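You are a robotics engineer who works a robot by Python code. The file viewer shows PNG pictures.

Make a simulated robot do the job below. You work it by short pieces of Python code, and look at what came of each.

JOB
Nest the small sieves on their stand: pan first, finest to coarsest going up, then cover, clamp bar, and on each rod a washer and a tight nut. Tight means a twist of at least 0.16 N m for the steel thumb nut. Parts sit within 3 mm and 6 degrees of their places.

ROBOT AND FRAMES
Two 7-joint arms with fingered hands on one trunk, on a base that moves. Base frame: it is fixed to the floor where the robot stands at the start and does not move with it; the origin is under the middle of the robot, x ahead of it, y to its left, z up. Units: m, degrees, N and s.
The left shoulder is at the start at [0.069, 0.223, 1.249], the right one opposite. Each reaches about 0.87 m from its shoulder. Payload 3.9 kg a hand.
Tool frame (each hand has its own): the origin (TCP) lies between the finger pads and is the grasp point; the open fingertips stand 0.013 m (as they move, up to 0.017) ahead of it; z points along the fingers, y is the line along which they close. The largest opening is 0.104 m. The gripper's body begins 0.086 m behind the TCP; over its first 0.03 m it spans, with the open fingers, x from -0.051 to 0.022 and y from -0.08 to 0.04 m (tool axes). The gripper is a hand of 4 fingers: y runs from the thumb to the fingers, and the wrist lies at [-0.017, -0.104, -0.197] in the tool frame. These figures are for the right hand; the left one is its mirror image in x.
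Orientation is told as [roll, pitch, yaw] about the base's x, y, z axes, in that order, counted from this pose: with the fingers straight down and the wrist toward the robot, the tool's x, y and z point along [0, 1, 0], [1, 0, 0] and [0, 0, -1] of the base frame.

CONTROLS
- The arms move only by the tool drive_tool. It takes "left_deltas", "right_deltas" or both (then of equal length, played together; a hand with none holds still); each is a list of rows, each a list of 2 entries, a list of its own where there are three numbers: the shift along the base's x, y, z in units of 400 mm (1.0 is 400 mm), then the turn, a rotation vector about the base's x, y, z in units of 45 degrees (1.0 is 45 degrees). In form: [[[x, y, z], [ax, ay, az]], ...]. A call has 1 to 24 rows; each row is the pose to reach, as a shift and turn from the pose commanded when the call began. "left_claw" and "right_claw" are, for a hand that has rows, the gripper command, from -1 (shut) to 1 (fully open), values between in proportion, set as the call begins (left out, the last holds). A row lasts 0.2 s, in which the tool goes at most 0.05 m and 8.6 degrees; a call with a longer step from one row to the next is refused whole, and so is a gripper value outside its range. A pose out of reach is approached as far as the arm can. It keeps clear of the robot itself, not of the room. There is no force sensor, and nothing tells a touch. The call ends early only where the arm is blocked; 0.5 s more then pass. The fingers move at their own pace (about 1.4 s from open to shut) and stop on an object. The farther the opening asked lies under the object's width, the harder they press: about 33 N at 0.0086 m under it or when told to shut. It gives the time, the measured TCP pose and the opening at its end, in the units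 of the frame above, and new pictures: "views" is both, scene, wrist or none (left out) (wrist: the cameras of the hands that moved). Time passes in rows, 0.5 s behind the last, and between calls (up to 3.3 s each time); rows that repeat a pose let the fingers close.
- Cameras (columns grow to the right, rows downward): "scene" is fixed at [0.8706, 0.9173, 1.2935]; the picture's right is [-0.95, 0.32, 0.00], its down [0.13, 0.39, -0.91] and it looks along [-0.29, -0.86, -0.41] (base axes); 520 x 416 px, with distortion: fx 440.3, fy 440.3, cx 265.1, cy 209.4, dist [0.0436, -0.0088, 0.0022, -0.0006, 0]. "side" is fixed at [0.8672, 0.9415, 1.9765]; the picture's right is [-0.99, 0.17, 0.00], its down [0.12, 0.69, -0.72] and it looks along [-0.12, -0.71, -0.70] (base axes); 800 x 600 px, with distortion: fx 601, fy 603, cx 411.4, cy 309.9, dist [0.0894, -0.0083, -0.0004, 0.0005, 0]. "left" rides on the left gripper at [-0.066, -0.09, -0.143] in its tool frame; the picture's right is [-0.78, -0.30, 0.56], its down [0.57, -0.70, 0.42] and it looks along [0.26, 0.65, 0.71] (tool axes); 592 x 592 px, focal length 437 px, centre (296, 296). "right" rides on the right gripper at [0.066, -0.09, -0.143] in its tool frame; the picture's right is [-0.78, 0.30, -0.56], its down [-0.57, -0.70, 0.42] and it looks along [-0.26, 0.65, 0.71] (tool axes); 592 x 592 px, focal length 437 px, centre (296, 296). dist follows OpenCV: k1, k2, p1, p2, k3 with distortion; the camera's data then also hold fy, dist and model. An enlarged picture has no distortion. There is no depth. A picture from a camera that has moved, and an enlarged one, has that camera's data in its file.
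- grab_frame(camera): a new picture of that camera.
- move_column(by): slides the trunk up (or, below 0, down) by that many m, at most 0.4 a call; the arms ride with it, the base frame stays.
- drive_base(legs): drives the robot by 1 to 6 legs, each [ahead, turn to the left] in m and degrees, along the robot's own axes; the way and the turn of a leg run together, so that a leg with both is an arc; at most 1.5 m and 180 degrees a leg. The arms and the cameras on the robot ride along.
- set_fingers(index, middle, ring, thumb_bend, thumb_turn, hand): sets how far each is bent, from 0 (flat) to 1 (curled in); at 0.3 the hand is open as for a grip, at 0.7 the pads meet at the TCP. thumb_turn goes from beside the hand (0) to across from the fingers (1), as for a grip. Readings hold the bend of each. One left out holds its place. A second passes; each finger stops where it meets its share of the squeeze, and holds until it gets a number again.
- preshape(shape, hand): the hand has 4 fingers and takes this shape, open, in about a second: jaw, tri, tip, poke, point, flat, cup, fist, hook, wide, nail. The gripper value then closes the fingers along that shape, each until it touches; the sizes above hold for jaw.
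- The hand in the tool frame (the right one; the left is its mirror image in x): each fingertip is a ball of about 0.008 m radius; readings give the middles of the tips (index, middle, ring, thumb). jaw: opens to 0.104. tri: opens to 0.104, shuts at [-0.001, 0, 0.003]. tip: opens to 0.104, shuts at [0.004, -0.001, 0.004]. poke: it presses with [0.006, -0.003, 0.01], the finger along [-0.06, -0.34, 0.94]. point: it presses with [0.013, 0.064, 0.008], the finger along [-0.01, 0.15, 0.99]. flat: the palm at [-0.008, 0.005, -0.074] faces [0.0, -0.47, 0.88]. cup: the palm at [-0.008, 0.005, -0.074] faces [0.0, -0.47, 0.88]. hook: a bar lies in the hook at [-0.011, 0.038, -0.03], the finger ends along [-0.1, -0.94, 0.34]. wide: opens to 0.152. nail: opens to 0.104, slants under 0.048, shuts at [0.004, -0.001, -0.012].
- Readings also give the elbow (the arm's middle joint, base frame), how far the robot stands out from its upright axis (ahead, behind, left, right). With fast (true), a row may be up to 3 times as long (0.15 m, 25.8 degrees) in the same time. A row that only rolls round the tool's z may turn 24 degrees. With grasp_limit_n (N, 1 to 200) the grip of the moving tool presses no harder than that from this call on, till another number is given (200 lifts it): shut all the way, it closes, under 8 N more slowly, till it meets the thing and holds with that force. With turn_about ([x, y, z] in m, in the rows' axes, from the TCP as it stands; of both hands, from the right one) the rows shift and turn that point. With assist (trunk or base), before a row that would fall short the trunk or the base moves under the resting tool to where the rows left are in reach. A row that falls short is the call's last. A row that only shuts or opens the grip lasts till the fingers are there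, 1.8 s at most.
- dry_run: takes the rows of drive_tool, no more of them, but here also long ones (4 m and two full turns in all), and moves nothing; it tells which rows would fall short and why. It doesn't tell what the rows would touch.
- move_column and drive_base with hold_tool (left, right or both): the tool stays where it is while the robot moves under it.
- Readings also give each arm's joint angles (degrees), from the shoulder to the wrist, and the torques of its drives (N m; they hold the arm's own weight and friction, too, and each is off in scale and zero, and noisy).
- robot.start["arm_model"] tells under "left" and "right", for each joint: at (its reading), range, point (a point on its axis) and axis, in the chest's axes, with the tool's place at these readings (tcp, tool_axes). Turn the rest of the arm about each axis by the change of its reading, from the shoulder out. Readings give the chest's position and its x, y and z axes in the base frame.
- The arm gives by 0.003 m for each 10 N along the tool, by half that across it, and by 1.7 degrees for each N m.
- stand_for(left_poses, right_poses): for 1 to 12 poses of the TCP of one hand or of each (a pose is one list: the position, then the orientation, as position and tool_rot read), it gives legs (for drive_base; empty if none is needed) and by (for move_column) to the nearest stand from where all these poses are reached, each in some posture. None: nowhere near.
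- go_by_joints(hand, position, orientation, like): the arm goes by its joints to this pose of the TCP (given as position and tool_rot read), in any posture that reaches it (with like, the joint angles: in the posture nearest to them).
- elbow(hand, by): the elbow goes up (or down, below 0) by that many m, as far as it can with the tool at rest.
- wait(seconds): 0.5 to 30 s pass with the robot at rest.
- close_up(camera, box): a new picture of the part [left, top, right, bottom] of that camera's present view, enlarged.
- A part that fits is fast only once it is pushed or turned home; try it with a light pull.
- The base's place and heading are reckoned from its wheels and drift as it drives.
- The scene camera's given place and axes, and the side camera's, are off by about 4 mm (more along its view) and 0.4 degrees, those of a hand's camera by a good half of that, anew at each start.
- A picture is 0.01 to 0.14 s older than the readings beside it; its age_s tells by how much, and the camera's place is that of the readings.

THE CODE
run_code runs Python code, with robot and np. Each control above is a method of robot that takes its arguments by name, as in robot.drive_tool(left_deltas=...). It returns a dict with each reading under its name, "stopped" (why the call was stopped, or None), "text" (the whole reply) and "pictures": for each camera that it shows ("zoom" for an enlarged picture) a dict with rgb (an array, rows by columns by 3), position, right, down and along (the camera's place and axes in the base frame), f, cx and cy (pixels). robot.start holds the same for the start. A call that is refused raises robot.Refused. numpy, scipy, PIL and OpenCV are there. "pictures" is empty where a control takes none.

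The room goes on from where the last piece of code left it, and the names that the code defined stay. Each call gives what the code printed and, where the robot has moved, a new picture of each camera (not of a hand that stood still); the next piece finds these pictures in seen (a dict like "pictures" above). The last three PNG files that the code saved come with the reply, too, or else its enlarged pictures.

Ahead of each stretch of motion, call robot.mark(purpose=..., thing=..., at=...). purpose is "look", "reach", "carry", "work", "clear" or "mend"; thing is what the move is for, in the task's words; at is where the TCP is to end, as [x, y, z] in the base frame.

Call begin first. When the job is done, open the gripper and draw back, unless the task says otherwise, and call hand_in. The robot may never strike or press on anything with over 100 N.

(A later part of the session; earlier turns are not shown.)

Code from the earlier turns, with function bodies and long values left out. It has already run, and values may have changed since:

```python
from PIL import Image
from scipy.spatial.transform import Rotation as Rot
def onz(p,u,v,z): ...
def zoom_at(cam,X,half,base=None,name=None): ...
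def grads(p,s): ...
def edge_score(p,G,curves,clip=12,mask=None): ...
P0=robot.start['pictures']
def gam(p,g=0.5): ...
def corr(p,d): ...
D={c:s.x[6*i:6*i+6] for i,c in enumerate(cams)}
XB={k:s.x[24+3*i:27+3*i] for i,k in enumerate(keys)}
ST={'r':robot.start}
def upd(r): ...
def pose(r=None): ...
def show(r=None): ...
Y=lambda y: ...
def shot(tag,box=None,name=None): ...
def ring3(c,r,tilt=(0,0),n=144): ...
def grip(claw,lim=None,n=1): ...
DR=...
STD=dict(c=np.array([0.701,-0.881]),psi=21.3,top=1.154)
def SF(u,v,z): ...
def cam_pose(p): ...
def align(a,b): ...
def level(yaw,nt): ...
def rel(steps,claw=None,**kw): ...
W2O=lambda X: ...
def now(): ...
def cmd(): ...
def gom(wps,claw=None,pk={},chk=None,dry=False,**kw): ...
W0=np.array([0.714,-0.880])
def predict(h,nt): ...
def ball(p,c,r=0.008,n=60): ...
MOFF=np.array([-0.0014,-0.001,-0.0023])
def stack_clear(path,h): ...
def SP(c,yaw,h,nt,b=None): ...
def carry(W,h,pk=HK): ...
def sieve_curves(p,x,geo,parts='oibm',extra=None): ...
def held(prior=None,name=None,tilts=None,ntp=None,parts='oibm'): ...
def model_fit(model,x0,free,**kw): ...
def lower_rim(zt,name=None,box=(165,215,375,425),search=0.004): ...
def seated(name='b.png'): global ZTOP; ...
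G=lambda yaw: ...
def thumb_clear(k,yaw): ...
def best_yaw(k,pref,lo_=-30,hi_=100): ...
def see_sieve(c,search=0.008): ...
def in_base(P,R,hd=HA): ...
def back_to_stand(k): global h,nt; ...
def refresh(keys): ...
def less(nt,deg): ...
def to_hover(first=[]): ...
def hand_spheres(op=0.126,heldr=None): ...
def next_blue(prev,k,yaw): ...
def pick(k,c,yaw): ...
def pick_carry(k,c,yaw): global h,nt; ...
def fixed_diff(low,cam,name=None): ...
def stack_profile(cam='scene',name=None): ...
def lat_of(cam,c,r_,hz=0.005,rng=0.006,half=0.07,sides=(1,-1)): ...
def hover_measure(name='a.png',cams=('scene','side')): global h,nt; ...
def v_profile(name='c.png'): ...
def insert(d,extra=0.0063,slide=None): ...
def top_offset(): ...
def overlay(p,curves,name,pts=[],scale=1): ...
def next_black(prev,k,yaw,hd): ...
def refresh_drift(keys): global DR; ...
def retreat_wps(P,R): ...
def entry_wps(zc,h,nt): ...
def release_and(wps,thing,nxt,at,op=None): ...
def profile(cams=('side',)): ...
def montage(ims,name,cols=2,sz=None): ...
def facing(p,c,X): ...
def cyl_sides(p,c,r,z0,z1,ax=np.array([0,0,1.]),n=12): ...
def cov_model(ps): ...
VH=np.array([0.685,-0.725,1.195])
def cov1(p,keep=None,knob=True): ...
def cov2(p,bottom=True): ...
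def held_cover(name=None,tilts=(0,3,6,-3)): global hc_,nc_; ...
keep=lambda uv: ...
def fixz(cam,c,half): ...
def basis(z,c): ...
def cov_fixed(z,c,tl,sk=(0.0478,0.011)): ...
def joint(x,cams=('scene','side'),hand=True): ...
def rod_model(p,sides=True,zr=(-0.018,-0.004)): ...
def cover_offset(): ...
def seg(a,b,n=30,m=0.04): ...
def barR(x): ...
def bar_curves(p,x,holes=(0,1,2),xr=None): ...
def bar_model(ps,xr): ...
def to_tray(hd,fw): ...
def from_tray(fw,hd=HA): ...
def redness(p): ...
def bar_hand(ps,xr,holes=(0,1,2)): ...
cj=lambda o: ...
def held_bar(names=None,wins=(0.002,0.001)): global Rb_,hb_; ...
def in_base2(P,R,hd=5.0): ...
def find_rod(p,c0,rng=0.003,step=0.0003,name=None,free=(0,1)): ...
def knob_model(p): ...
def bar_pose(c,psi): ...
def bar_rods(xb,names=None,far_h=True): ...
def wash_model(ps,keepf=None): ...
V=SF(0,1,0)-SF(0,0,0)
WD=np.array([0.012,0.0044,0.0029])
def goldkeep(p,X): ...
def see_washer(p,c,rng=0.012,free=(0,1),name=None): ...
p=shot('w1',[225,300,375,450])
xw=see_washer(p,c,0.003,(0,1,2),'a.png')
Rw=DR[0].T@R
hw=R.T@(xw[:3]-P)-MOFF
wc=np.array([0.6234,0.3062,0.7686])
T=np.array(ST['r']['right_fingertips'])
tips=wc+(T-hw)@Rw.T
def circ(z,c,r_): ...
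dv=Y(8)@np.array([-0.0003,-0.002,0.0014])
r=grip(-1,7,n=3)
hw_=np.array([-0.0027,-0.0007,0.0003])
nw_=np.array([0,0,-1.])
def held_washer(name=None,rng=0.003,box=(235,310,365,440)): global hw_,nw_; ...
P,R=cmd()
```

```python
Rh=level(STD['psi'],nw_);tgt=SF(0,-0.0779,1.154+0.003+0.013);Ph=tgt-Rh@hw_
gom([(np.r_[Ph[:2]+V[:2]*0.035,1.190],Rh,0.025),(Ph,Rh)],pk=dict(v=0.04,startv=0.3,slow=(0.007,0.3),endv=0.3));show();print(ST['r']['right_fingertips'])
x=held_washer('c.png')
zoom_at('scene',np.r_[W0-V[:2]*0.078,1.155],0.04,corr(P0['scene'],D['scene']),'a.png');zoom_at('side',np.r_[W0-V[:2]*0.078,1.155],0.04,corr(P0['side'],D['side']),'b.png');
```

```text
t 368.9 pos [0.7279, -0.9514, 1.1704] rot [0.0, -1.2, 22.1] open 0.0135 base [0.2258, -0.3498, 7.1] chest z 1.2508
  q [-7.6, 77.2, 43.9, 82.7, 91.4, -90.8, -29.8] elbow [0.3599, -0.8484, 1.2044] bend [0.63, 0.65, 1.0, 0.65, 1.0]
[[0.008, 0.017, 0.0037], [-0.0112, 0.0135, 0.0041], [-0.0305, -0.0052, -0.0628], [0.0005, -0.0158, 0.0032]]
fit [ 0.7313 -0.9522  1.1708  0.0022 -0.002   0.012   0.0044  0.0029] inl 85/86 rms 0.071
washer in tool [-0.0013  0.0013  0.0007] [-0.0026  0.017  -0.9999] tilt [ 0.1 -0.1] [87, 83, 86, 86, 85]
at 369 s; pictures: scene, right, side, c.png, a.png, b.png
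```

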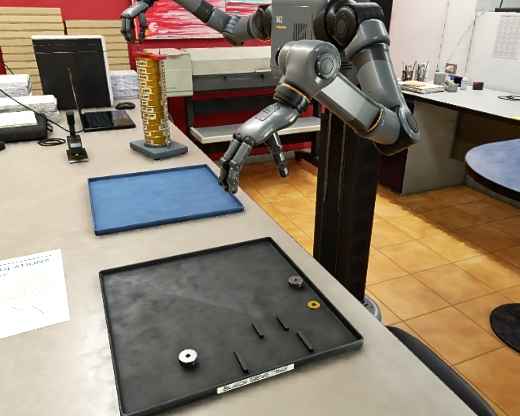

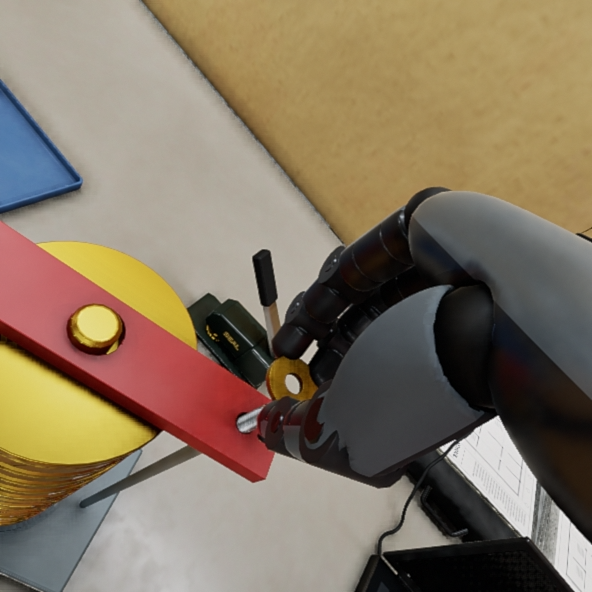

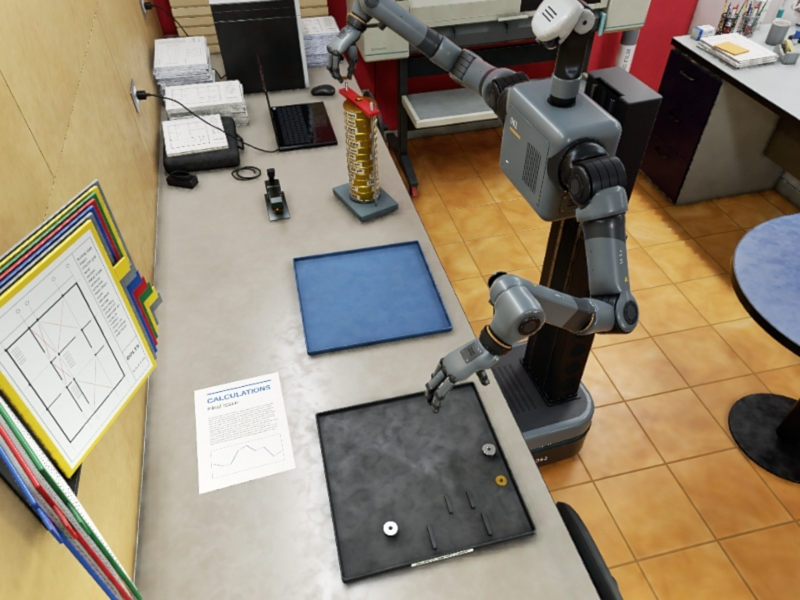

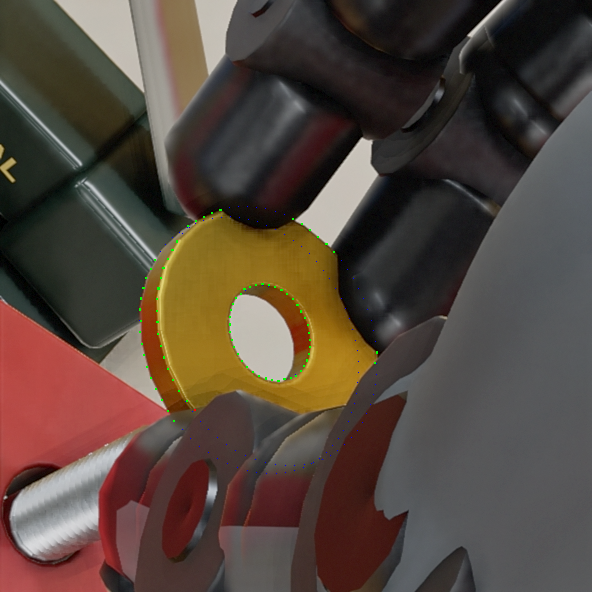

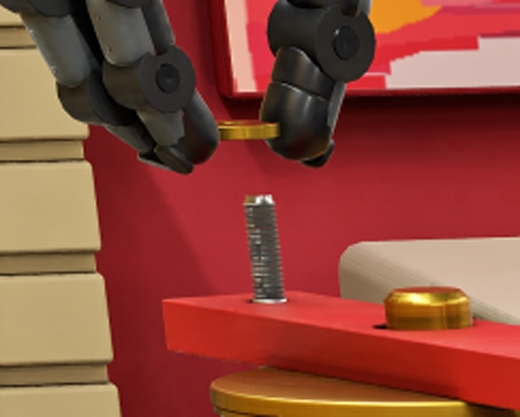

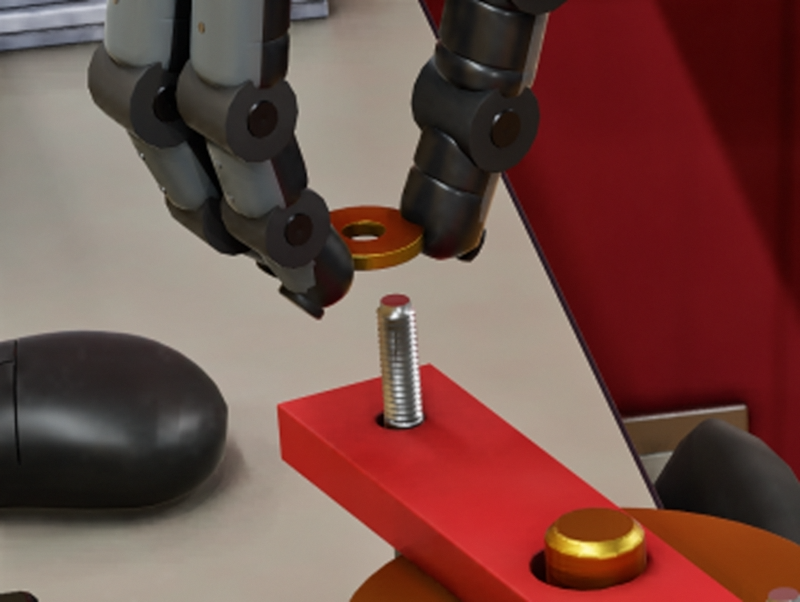

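```python
def fit2d(z,curves_fn,c,ra,rb,step=0.0004,wins=(0.0009,0.0006),clip=8):
    "shift a fixed model across the line of sight until it fits; gives the shift (e1,e2)"
    e1,e2,v=basis(z,c);Gd=grads(z,1.5);M0=curves_fn(c);cur=[m[1] if m[2] is None else m[1][m[2](None,None)] for m in M0];cur=[X for X in cur if len(X)>3]
    s,a,b=max((edge_score(z,Gd,[X+e1*a+e2*b for X in cur],clip=clip),a,b) for a in np.arange(*ra,step) for b in np.arange(*rb,step))
    m=lambda x:[(q[0],q[1]+e1*x[0]+e2*x[1],q[2],q[3]) for q in M0]
    x=model_fit(m,[a,b],[0,1],wins=wins,fs=0.15,quiet=True);return x,[q[1] for q in m(x)],model_fit.inl
def rod_curves(z,top=True,zr=(-0.02,-0.004)):
    def f(c):
        M=[(z,X,None,False) for X in cyl_sides(z,c,0.00385,*zr,n=16)]
        if top:X=ring3(c,0.003,n=32);k=facing(z,c,X)<(0 if abs(basis(z,c)[2][2])<0.2 else 2);M.append((z,X,lambda uv,X,k=k:k,True))
        return M
    return f
def wash_curves(z,tl,am=0.0085):
    def f(c):
        e1,e2,v=basis(z,c);ax=Rot.from_rotvec([tl[0],tl[1],0]).apply([0,0,1]);X=ring3(c,WD[0],tl,n=72);fc=facing(z,c,X);a=(X-c)@e1;k=(a>-am)&(a<am*0.55)
        M=[(z,X,lambda uv,X,k=k:k,True),(z,X-ax*WD[2],lambda uv,X,k=k&(fc>0):k,True)]
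        if abs(v[2])>0.2:M.append((z,ring3(c,WD[1],tl,n=32),None,True))
        return M
    return f
def part_vs_rod(xp,curves,rod0,hand_z=(-0.024,-0.012),rodtop=True,rodzr=(-0.02,-0.004),box=(70,370,300,540),scene_lat=False):
    A=[];b=[];ims=[];cw_=xp[:3]
    for cam in('scene','side'):
        z=fixz(cam,(cw_+rod0)/2,0.03);e1,e2,v=basis(z,cw_)
        xr,cr,n1=fit2d(z,rod_curves(z,rodtop,rodzr),rod0,(-0.016,0.006),(-0.004,0.009),0.0005)
        xp_,cp,n2=fit2d(z,curves(z,xp[3:5]),cw_,(-0.016,0.006),(-0.004,0.009),0.0005)
        dd=rod0-cw_;m1,m2=dd@e1+xr[0]-xp_[0],dd@e2+xr[1]-xp_[1];print(cam,'lat %.2f vert %.2f'%(m1*1e3,m2*1e3),xr,xp_,n1,n2)
        if cam=='side' or scene_lat:A.append(e1);b.append(m1)
        if rodtop:A.append(e2);b.append(m2)
        overlay(gam(z,0.7),cr+cp,'t.png');ims.append(np.array(Image.open('t.png')))
    p=shot('rodh',list(box));w=(rod0-p['position']);w[2]=0;w/=np.linalg.norm(w);t=np.array([-w[1],w[0],0]);Gd=grads(p,1.5)
    def hm(x):
        c=rod0+t*x[0];return [(p,X,None,False) for X in cyl_sides(p,c,0.00385,*hand_z,n=14)]+[(p,X,None,False) for X in cyl_sides(p,c,0.004,-0.16,-0.10,n=14)]
    a=max(np.arange(-0.008,0.008,0.0002),key=lambda a:edge_score(p,Gd,[m[1] for m in hm([a])],clip=8))
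    xa=model_fit(lambda x:hm(x)[:2],[a],[0],wins=(0.0008,0.0005),quiet=True);overlay(gam(p,0.7),[m[1] for m in hm(xa)],'t.png');ims.append(np.array(Image.open('t.png')))
    c=rod0+t*xa[0];w=c-p['position'];w[2]=0;w/=np.linalg.norm(w);t=np.array([-w[1],w[0],0]);A.append(t);b.append((c-cw_)@t);print('hand lat %.2f'%(b[-1]*1e3),t.round(2),model_fit.inl)
    A=np.array(A);b=np.array(b);dd=np.linalg.lstsq(A,b,rcond=None)[0] if rodtop else np.r_[np.linalg.lstsq(A[:,:2],b,rcond=None)[0],0];print('rod top - part top (mm)',(dd*1e3).round(2),'res',((A@dd-b)*1e3).round(2))
    for im,n in zip(ims,'abc'):Image.fromarray(im).save(n+'.png')
    return dd
dd=part_vs_rod(x,wash_curves,SF(0,-0.0779,1.154)+[-0.004,0,0])
```

```text
scene lat -6.04 vert -16.84 [-0.001   0.0028] [0.0006 0.0029] 48 37
side lat -5.53 vert -13.36 [-0.0007  0.0019] [0.0003 0.    ] 64 69
hand lat -6.15 [0.29 0.96 0.  ] 23
rod top - part top (mm) [ -5.94  -4.73 -17.  ] res [ 0.23  0.02 -0.25 -0.08]
at 369 s; pictures: a.png, b.png, c.png
```

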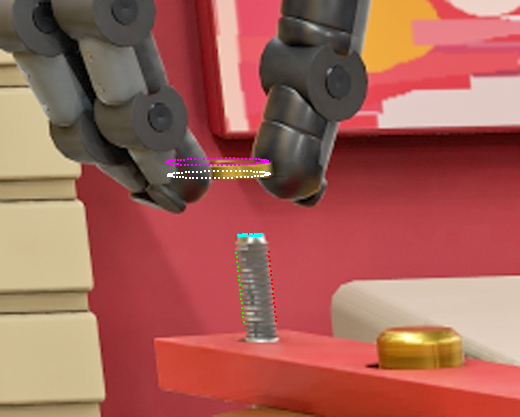

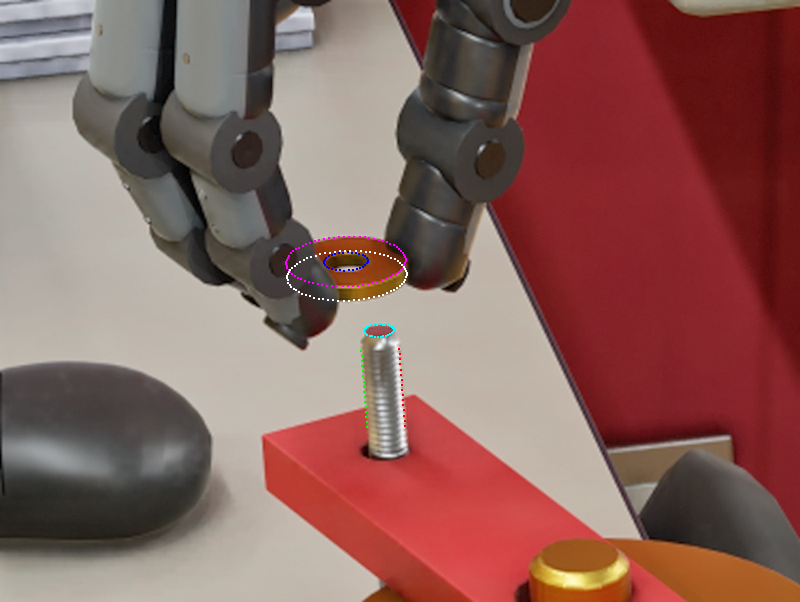

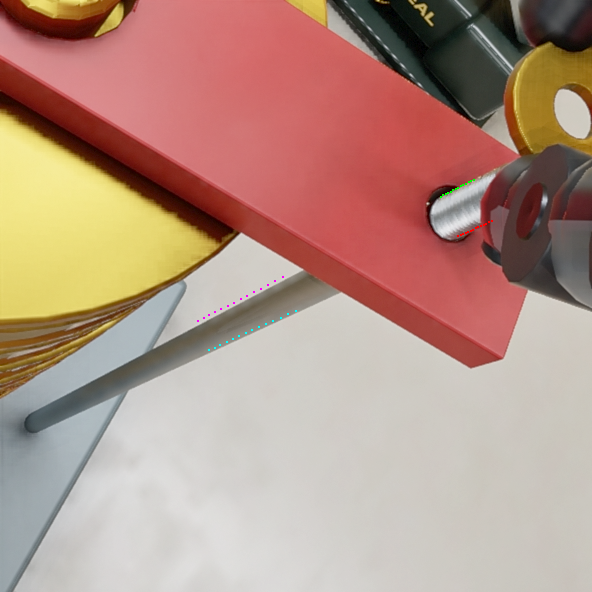

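```python
r=rel([(dd[0]*a,dd[1]*a,-0.0115*b) for a,b in((0.35,0.08),(0.75,0.25),(1,0.55),(1,0.85),(1,1))]);show();print(r['right_fingertips'])
rod0=x[:3]+dd
x=held_washer()
dd=part_vs_rod(x,wash_curves,np.r_[rod0[:2],x[2]-0.0055],hand_z=(-0.025,-0.018),rodzr=(-0.02,-0.007))
```

```text
t 370.2 pos [0.7227, -0.9567, 1.1594] rot [0.0, -1.2, 22.1] open 0.0135 base [0.2258, -0.3498, 7.1] chest z 1.2508
  q [-8.8, 75.6, 44.9, 83.2, 90.6, -90.7, -30.9] elbow [0.3578, -0.8496, 1.1986] bend [0.63, 0.65, 1.0, 0.65, 1.0]
[[0.008, 0.017, 0.0037], [-0.0112, 0.0135, 0.0041], [-0.0305, -0.0052, -0.0628], [0.0005, -0.0158, 0.0032]]
fit [ 0.7253 -0.9583  1.158  -0.0004 -0.0063  0.012   0.0044  0.0029] inl 86/87 rms 0.070
washer in tool [-0.0015  0.0015  0.0011] [ 0.0004  0.0145 -0.9999] tilt [-0.  -0.4] [87, 79, 88, 85, 87]
scene lat -2.55 vert -5.62 [0.0001 0.004 ] [0.0026 0.004 ] 47 36
side lat -0.35 vert -6.21 [0.0002 0.0004] [0.0005 0.001 ] 53 67
hand lat 1.04 [0.23 0.97 0.  ] 27
rod top - part top (mm) [-0.26  1.25 -5.86] res [-0.32 -0.02  0.35  0.11]
at 370 s; pictures: scene, right, side, a.png, b.png, c.png
```

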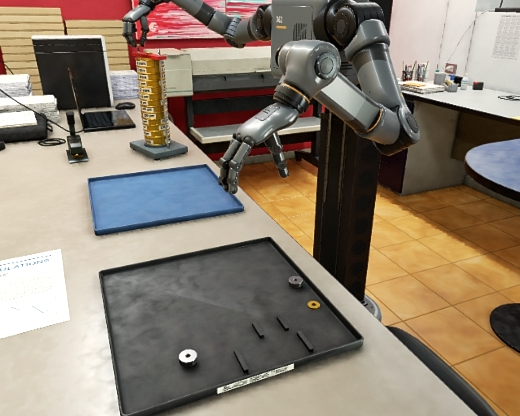

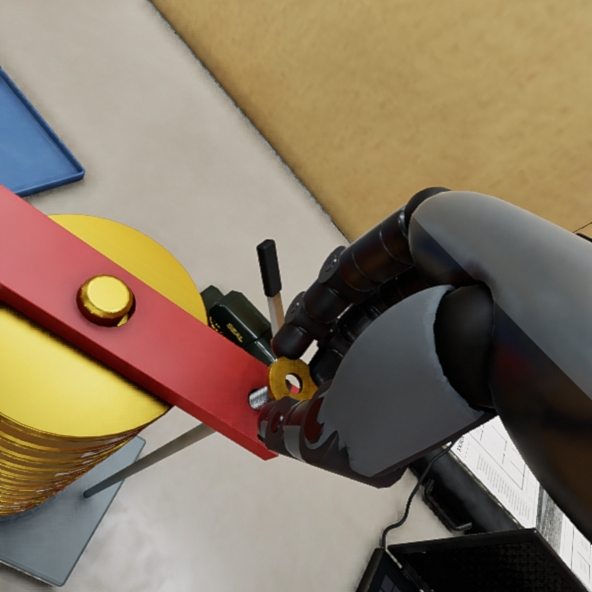

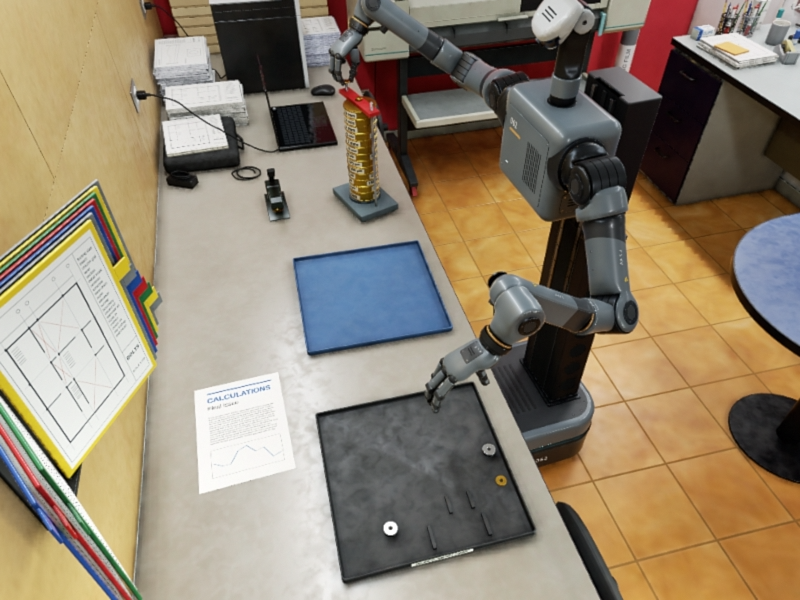

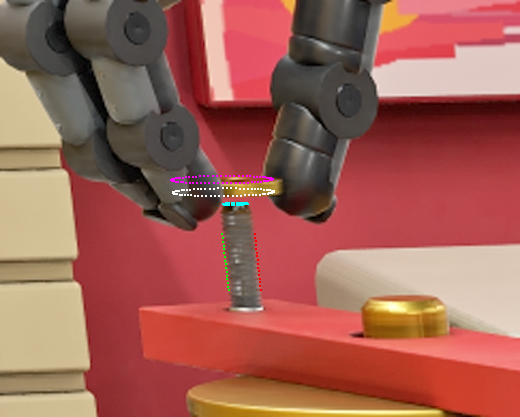

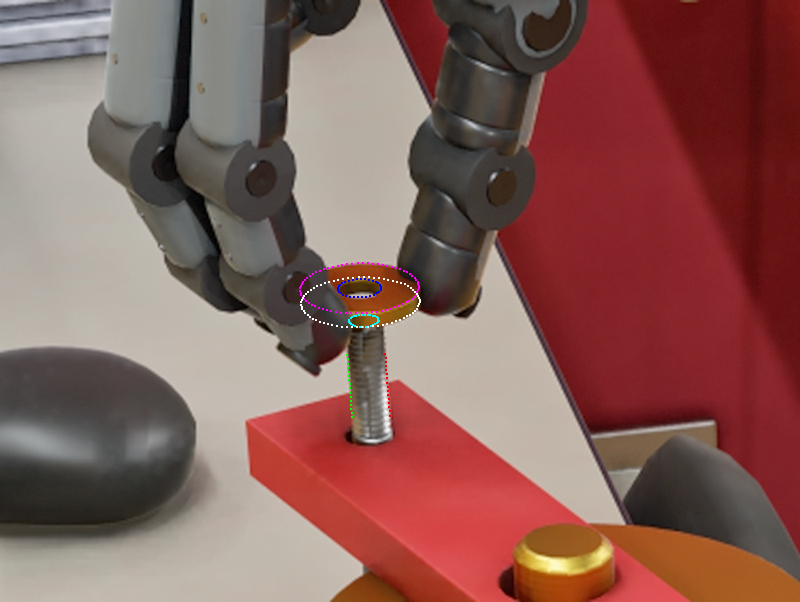

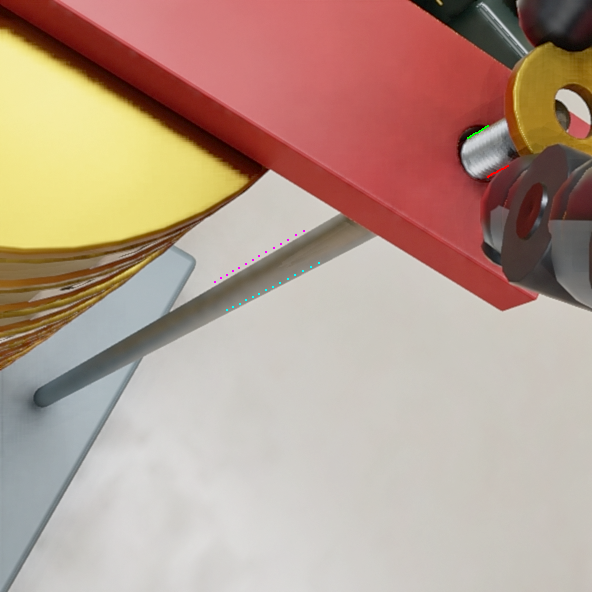

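```python
hw0=hw_.copy()
r=rel([(-0.0003*a,0.0011*a,-0.008*b) for a,b in((1,0.05),(1,0.2),(1,0.45),(1,0.72),(1,1))]);show();print(r['right_fingertips'])
x=held_washer('c.png');print(hw_-hw0)
zoom_at('scene',np.r_[W0-V[:2]*0.078,1.15],0.03,corr(P0['scene'],D['scene']),'a.png');zoom_at('side',np.r_[W0-V[:2]*0.078,1.15],0.03,corr(P0['side'],D['side']),'b.png');
```

```text
t 371.5 pos [0.7222, -0.9557, 1.1501] rot [0.0, -1.2, 22.1] open 0.0135 base [0.2258, -0.3498, 7.1] chest z 1.2508
  q [-9.3, 74.5, 44.7, 84.0, 90.1, -90.1, -31.1] elbow [0.3555, -0.8462, 1.1908] bend [0.63, 0.65, 1.0, 0.65, 1.0]
[[0.008, 0.017, 0.0037], [-0.0112, 0.0135, 0.0041], [-0.0305, -0.0052, -0.0628], [0.0005, -0.0158, 0.0032]]
fit [ 0.7249 -0.9555  1.1508 -0.0044  0.0025  0.012   0.0044  0.0029] inl 78/80 rms 0.067
washer in tool [-0.0012  0.0011  0.0004] [ 0.0032  0.0243 -0.9997] tilt [-0.3  0.1] [78, 76, 79, 77, 78]
[ 0.0003 -0.0004 -0.0006]
at 372 s; pictures: scene, right, side, c.png, a.png, b.png
```

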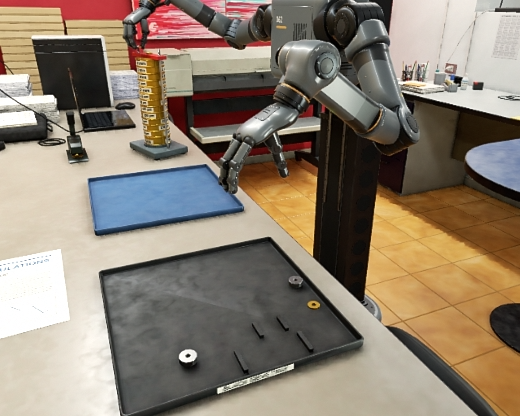

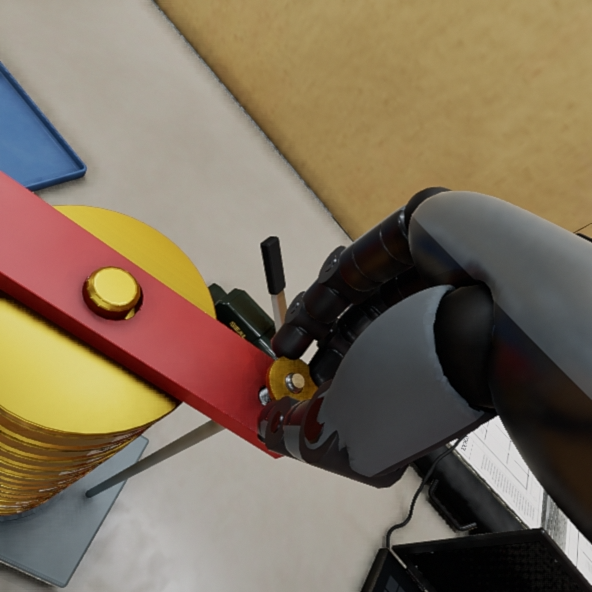

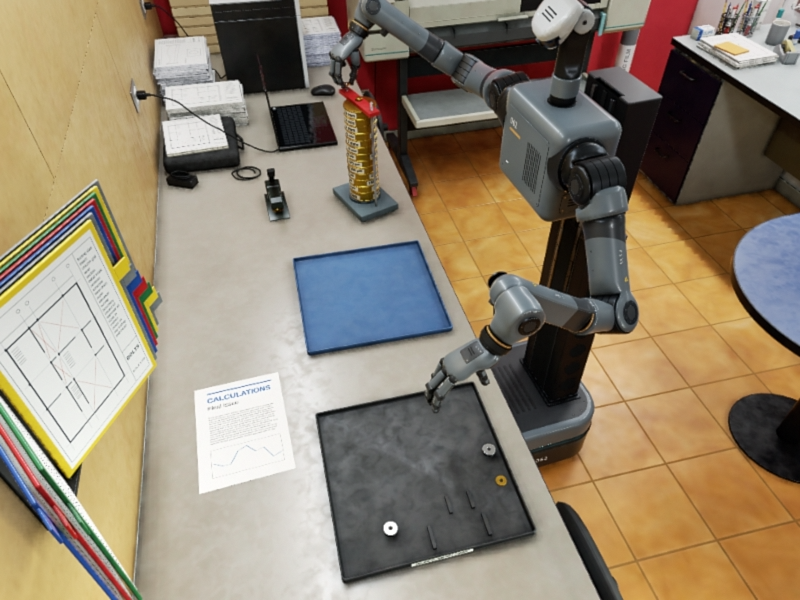

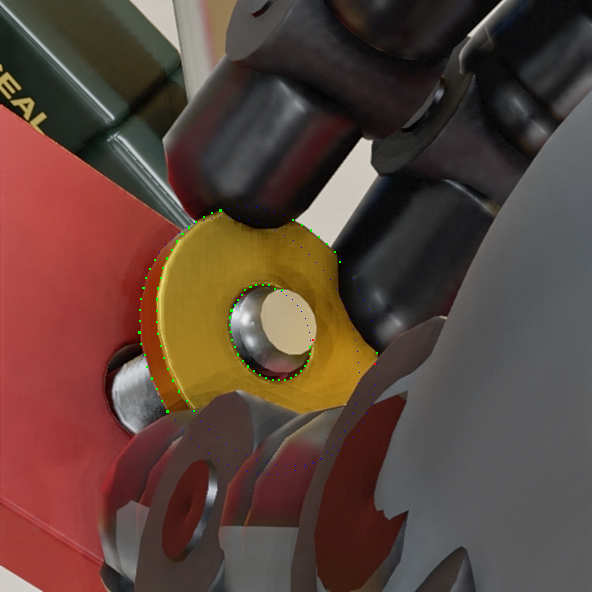

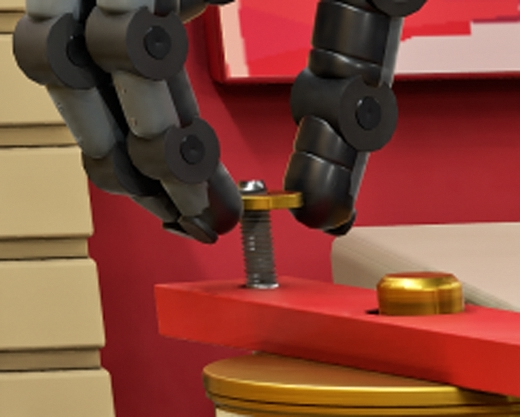

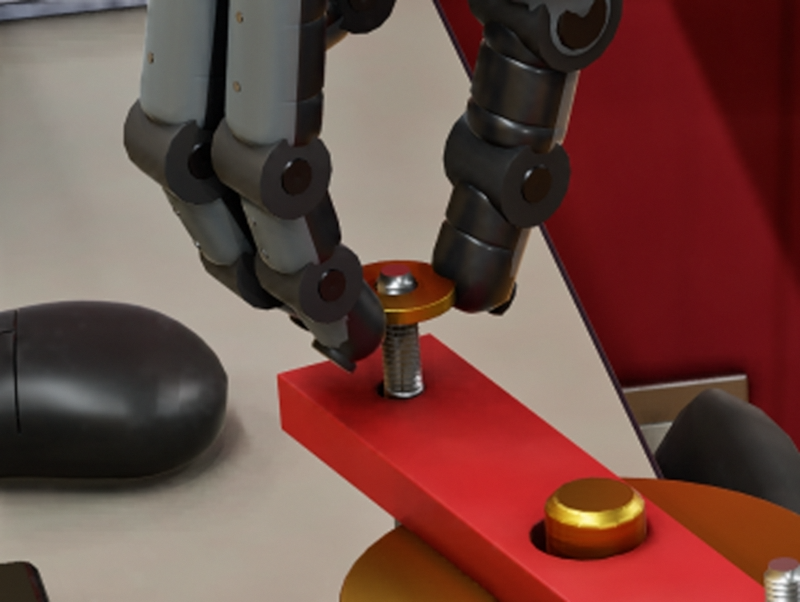

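```python
r=rel([(0,0,-0.0115*b) for b in(0.2,0.5,0.8,1)])
robot.mark(purpose='clear',thing='first washer',at=list(map(float,VH)))
r=grip(cj(0.038));show()
p=shot('w',[200,320,330,450],'c.png')
zoom_at('scene',np.r_[W0-V[:2]*0.078,1.14],0.03,corr(P0['scene'],D['scene']),'a.png');zoom_at('side',np.r_[W0-V[:2]*0.078,1.14],0.03,corr(P0['side'],D['side']),'b.png');
```

```text
t 374.1 pos [0.7235, -0.9545, 1.1401] rot [0.0, -1.2, 22.1] open 0.0388 base [0.2258, -0.3498, 7.1] chest z 1.2508
  q [-9.7, 73.5, 44.3, 84.6, 89.6, -89.2, -31.3] elbow [0.3525, -0.8488, 1.1866] bend [0.55, 0.56, 0.95, 0.55, 1.0]
at 374 s; pictures: scene, right, side, c.png, a.png, b.png
```

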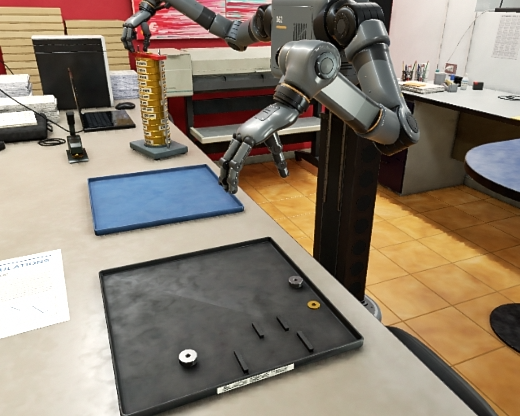

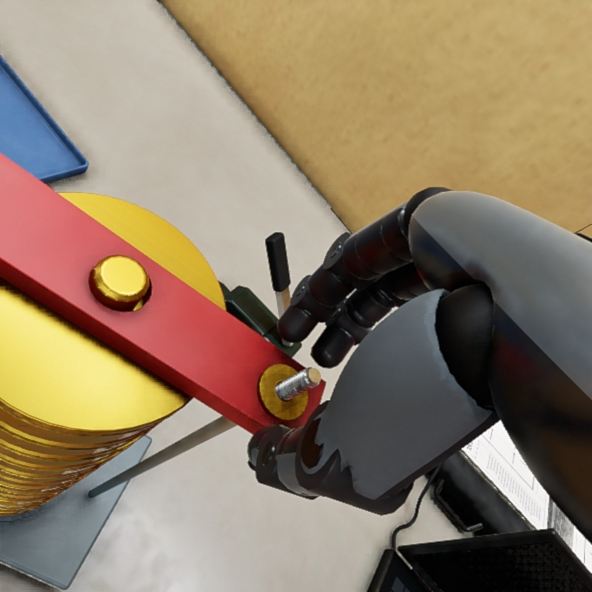

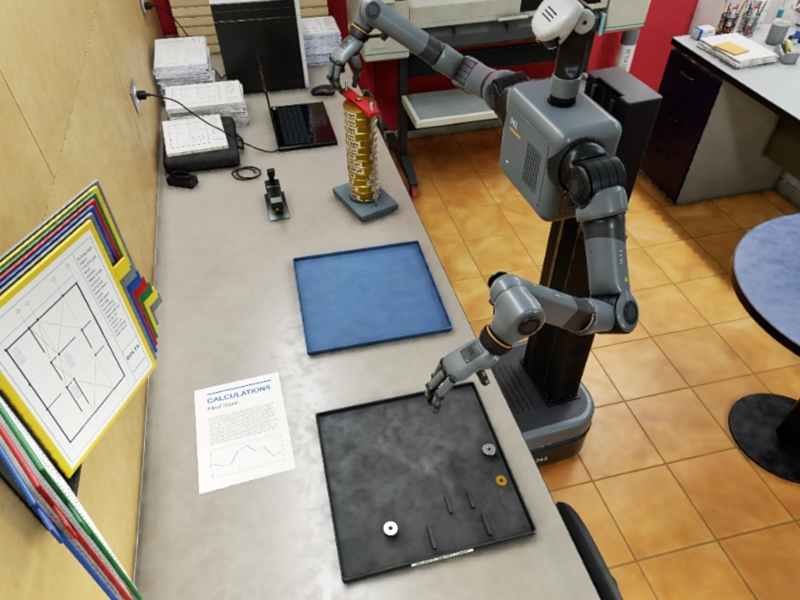

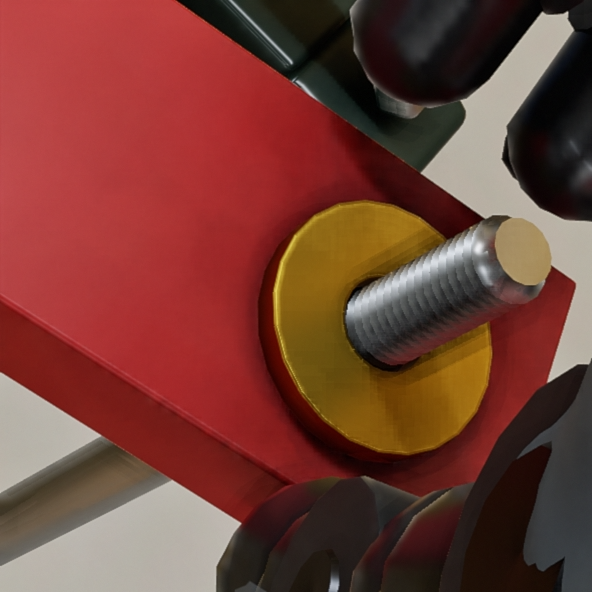

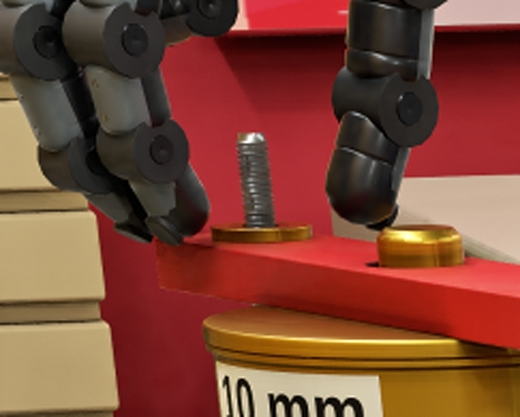

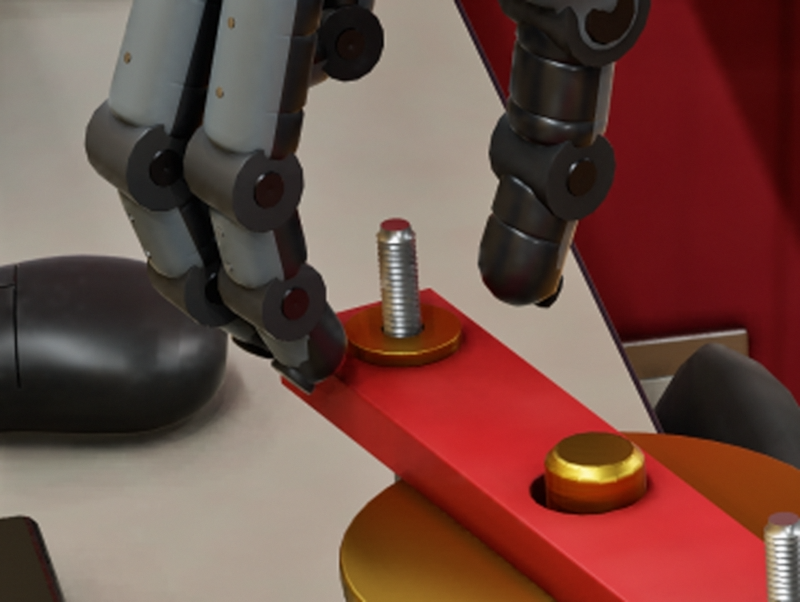

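```python
rf=find_rod(p,np.r_[x[:2],1.154],0.003,0.0004);STD['c']=(rf+V*0.0779)[:2];print(STD)
P,R=cmd();g=W2O(XB['w2'])+[0.001,-0.011,0.0]
robot.mark(purpose='reach',thing='second washer',at=list(map(float,g)))
W=[(P+[0,0,0.052],R,0.025),(VH,Y(20))]
gom(W,pk=dict(startv=0.25,v=0.046));show()
assert not ST['r'].get('stopped')
to_tray(80,0);show()
assert not ST['r'].get('stopped')
r=upd(robot.preshape(shape='nail',hand='right'));print(r['right_fingertips'],r['right_opening'],r['right_bend'])
gom([(g+[0.02,-0.035,0.11],Y(92),0.05),(g+[0.001,0,0.035],Y(92))],claw=cj(0.035),pk=dict(v=0.048));show();print(ST['r']['right_fingertips'])
p=shot('w2',[170,280,370,480],'a.png');zoom_at('scene',XB['w2']+[0,0,0.025],0.05,corr(P0['scene'],D['scene']),'b.png');
```

```text
fit [ 0.7257 -0.9569  1.154   0.003   0.0039] inl 72/72 rms 0.076
{'c': array([ 0.6965, -0.8847]), 'psi': np.float64(22.021782505859438), 'top': 1.154}
t 376.4 pos [0.6861, -0.7234, 1.1958] rot [0.0, 0.0, 19.8] open 0.0388 base [0.2258, -0.3499, 7.1] chest z 1.2491
  q [-16.2, 69.5, 50.7, 130.9, 88.8, -92.0, 11.3] elbow [0.325, -0.8447, 1.1704] bend [0.55, 0.56, 0.95, 0.55, 1.0]
t 380.1 pos [0.7247, -0.036, 1.1959] rot [0.1, 0.0, 91.3] open 0.0388 base [0.2271, -0.3533, 78.3] chest z 1.2491
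  q [-16.2, 69.3, 50.8, 130.9, 88.9, -92.0, 11.1] elbow [0.726, -0.4134, 1.1696] bend [0.55, 0.56, 0.95, 0.55, 1.0]
[[0.0117, 0.0527, 0.004], [-0.0108, -0.003, -0.0426], [-0.0303, -0.0079, -0.0536], [-0.0003, -0.0587, 0.001]] 0.0942 [0.33, 0.91, 0.95, 0.36, 0.98]
t 384.5 pos [0.5601, 0.2669, 0.796] rot [0.2, 0.0, 92.0] open 0.0349 base [0.2271, -0.3533, 78.3] chest z 1.2491
  q [32.5, 35.6, -44.8, 75.1, 32.6, -45.1, 27.5] elbow [0.625, -0.1771, 1.0565] bend [0.68, 0.93, 0.95, 0.48, 1.0]
[[0.0086, 0.0238, -0.0112], [-0.0108, -0.0038, -0.0461], [-0.0303, -0.0079, -0.0536], [-0.0004, -0.0259, -0.013]]
at 384 s; pictures: scene, right, left, side, a.png, b.png
```

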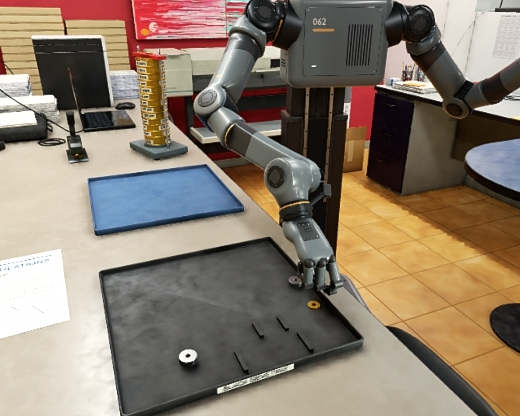

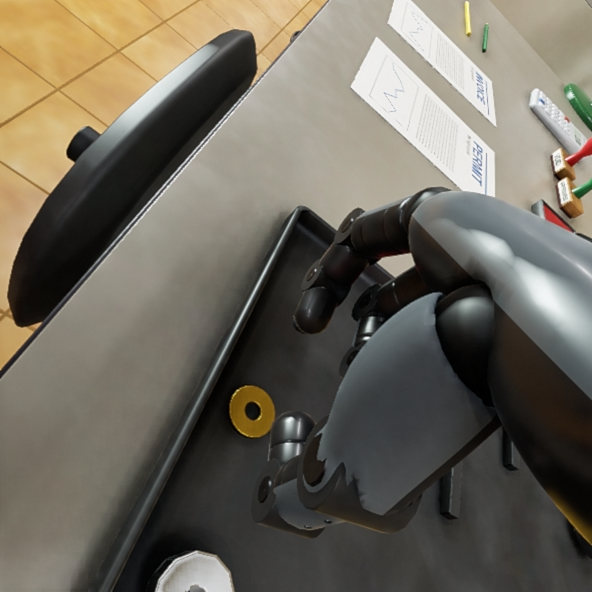

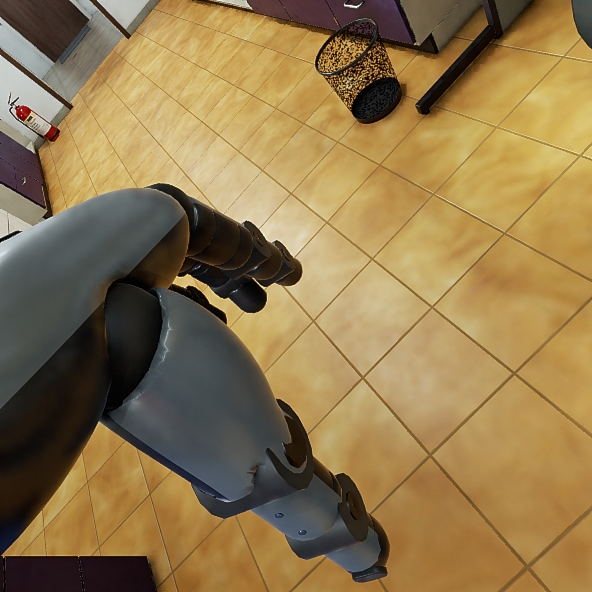

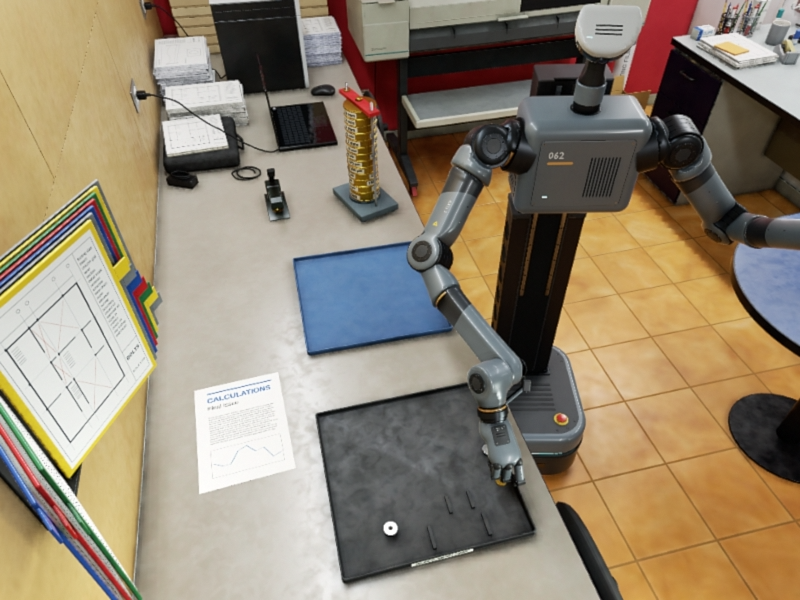

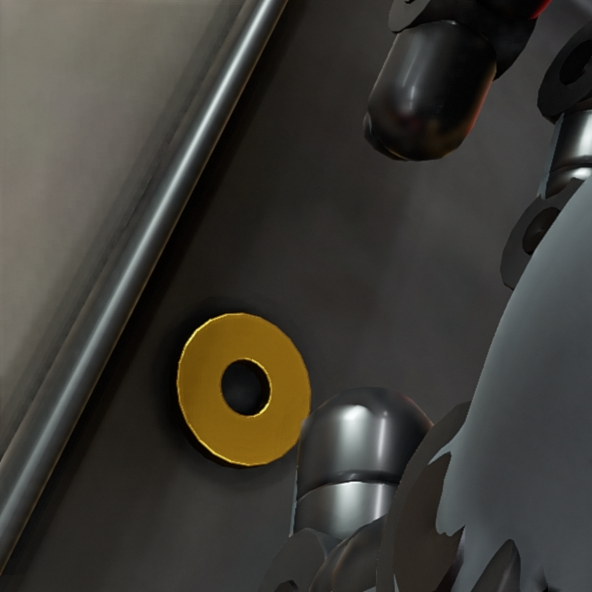

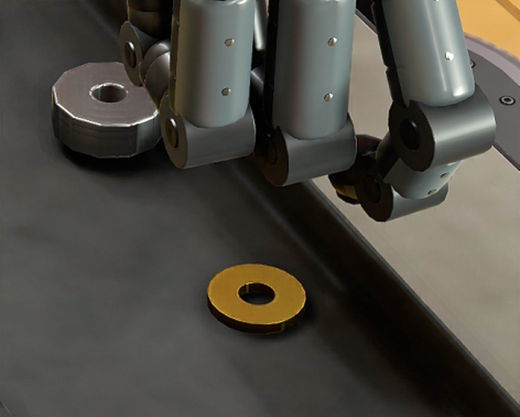

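```python
xw=see_washer(p,np.r_[onz(p,246,388,0.7598)[:2],0.7598],0.002);xw3=see_washer(p,xw[:3],0.0006,(0,1,2));print(now()[0],cmd()[0],pose()[0])
c=0.5*(xw[:3]+xw3[:3]);HW2=np.array([0.0027,-0.002,-0.0101])
off=0.5*(cmd()[0]-now()[0]);gp=c-Y(90)@HW2+off;print(gp,off)
gom([(gp+[0,0,0.022],Y(90),0.008),(gp+[0,0,0.001],Y(90))],pk=dict(v=0.016));show();print(ST['r']['right_fingertips'],ST['r']['right_joint torques'])
p=shot('w2',[240,290,380,430]);xw=see_washer(p,c,0.003,(0,1,2),'a.png');P,R=cam_pose(p);print(R.T@(xw[:3]-P))
zoom_at('scene',XB['w2']+[0,0,0.01],0.04,corr(P0['scene'],D['scene']),'b.png');zoom_at('side',XB['w2']+[0,0,0.01],0.05,corr(P0['side'],D['side']),'c.png');
```

```text
fit [0.5633 0.2642 0.7598 0.     0.     0.012  0.0044 0.0029] inl 137/137 rms 0.041
fit [0.5633 0.2642 0.7598 0.     0.     0.012  0.0044 0.0029] inl 137/137 rms 0.041
[0.5603 0.2651 0.7966] [0.5586 0.2659 0.796 ] [0.5601 0.2669 0.796 ]
[0.5651 0.2666 0.7494] [-0.0008  0.0004 -0.0003]
t 385.9 pos [0.5648, 0.2669, 0.7508] rot [0.1, 0.2, 90.3] open 0.0349 base [0.2271, -0.3533, 78.3] chest z 1.2491
  q [32.4, 31.2, -46.0, 65.5, 30.5, -38.9, 27.5] elbow [0.6101, -0.175, 1.0464] bend [0.68, 0.93, 0.95, 0.48, 1.0]
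[[0.0086, 0.0238, -0.0112], [-0.0108, -0.0038, -0.0461], [-0.0303, -0.0079, -0.0536], [-0.0004, -0.0259, -0.013]] [15.27, 5.52, 6.49, 5.43, -1.1, 0.57, -0.02]
fit [0.564  0.2649 0.7591 0.     0.     0.012  0.0044 0.0029] inl 71/72 rms 0.055
[ 0.0031 -0.0011 -0.0079]
at 386 s; pictures: scene, right, side, a.png, b.png, c.png
```

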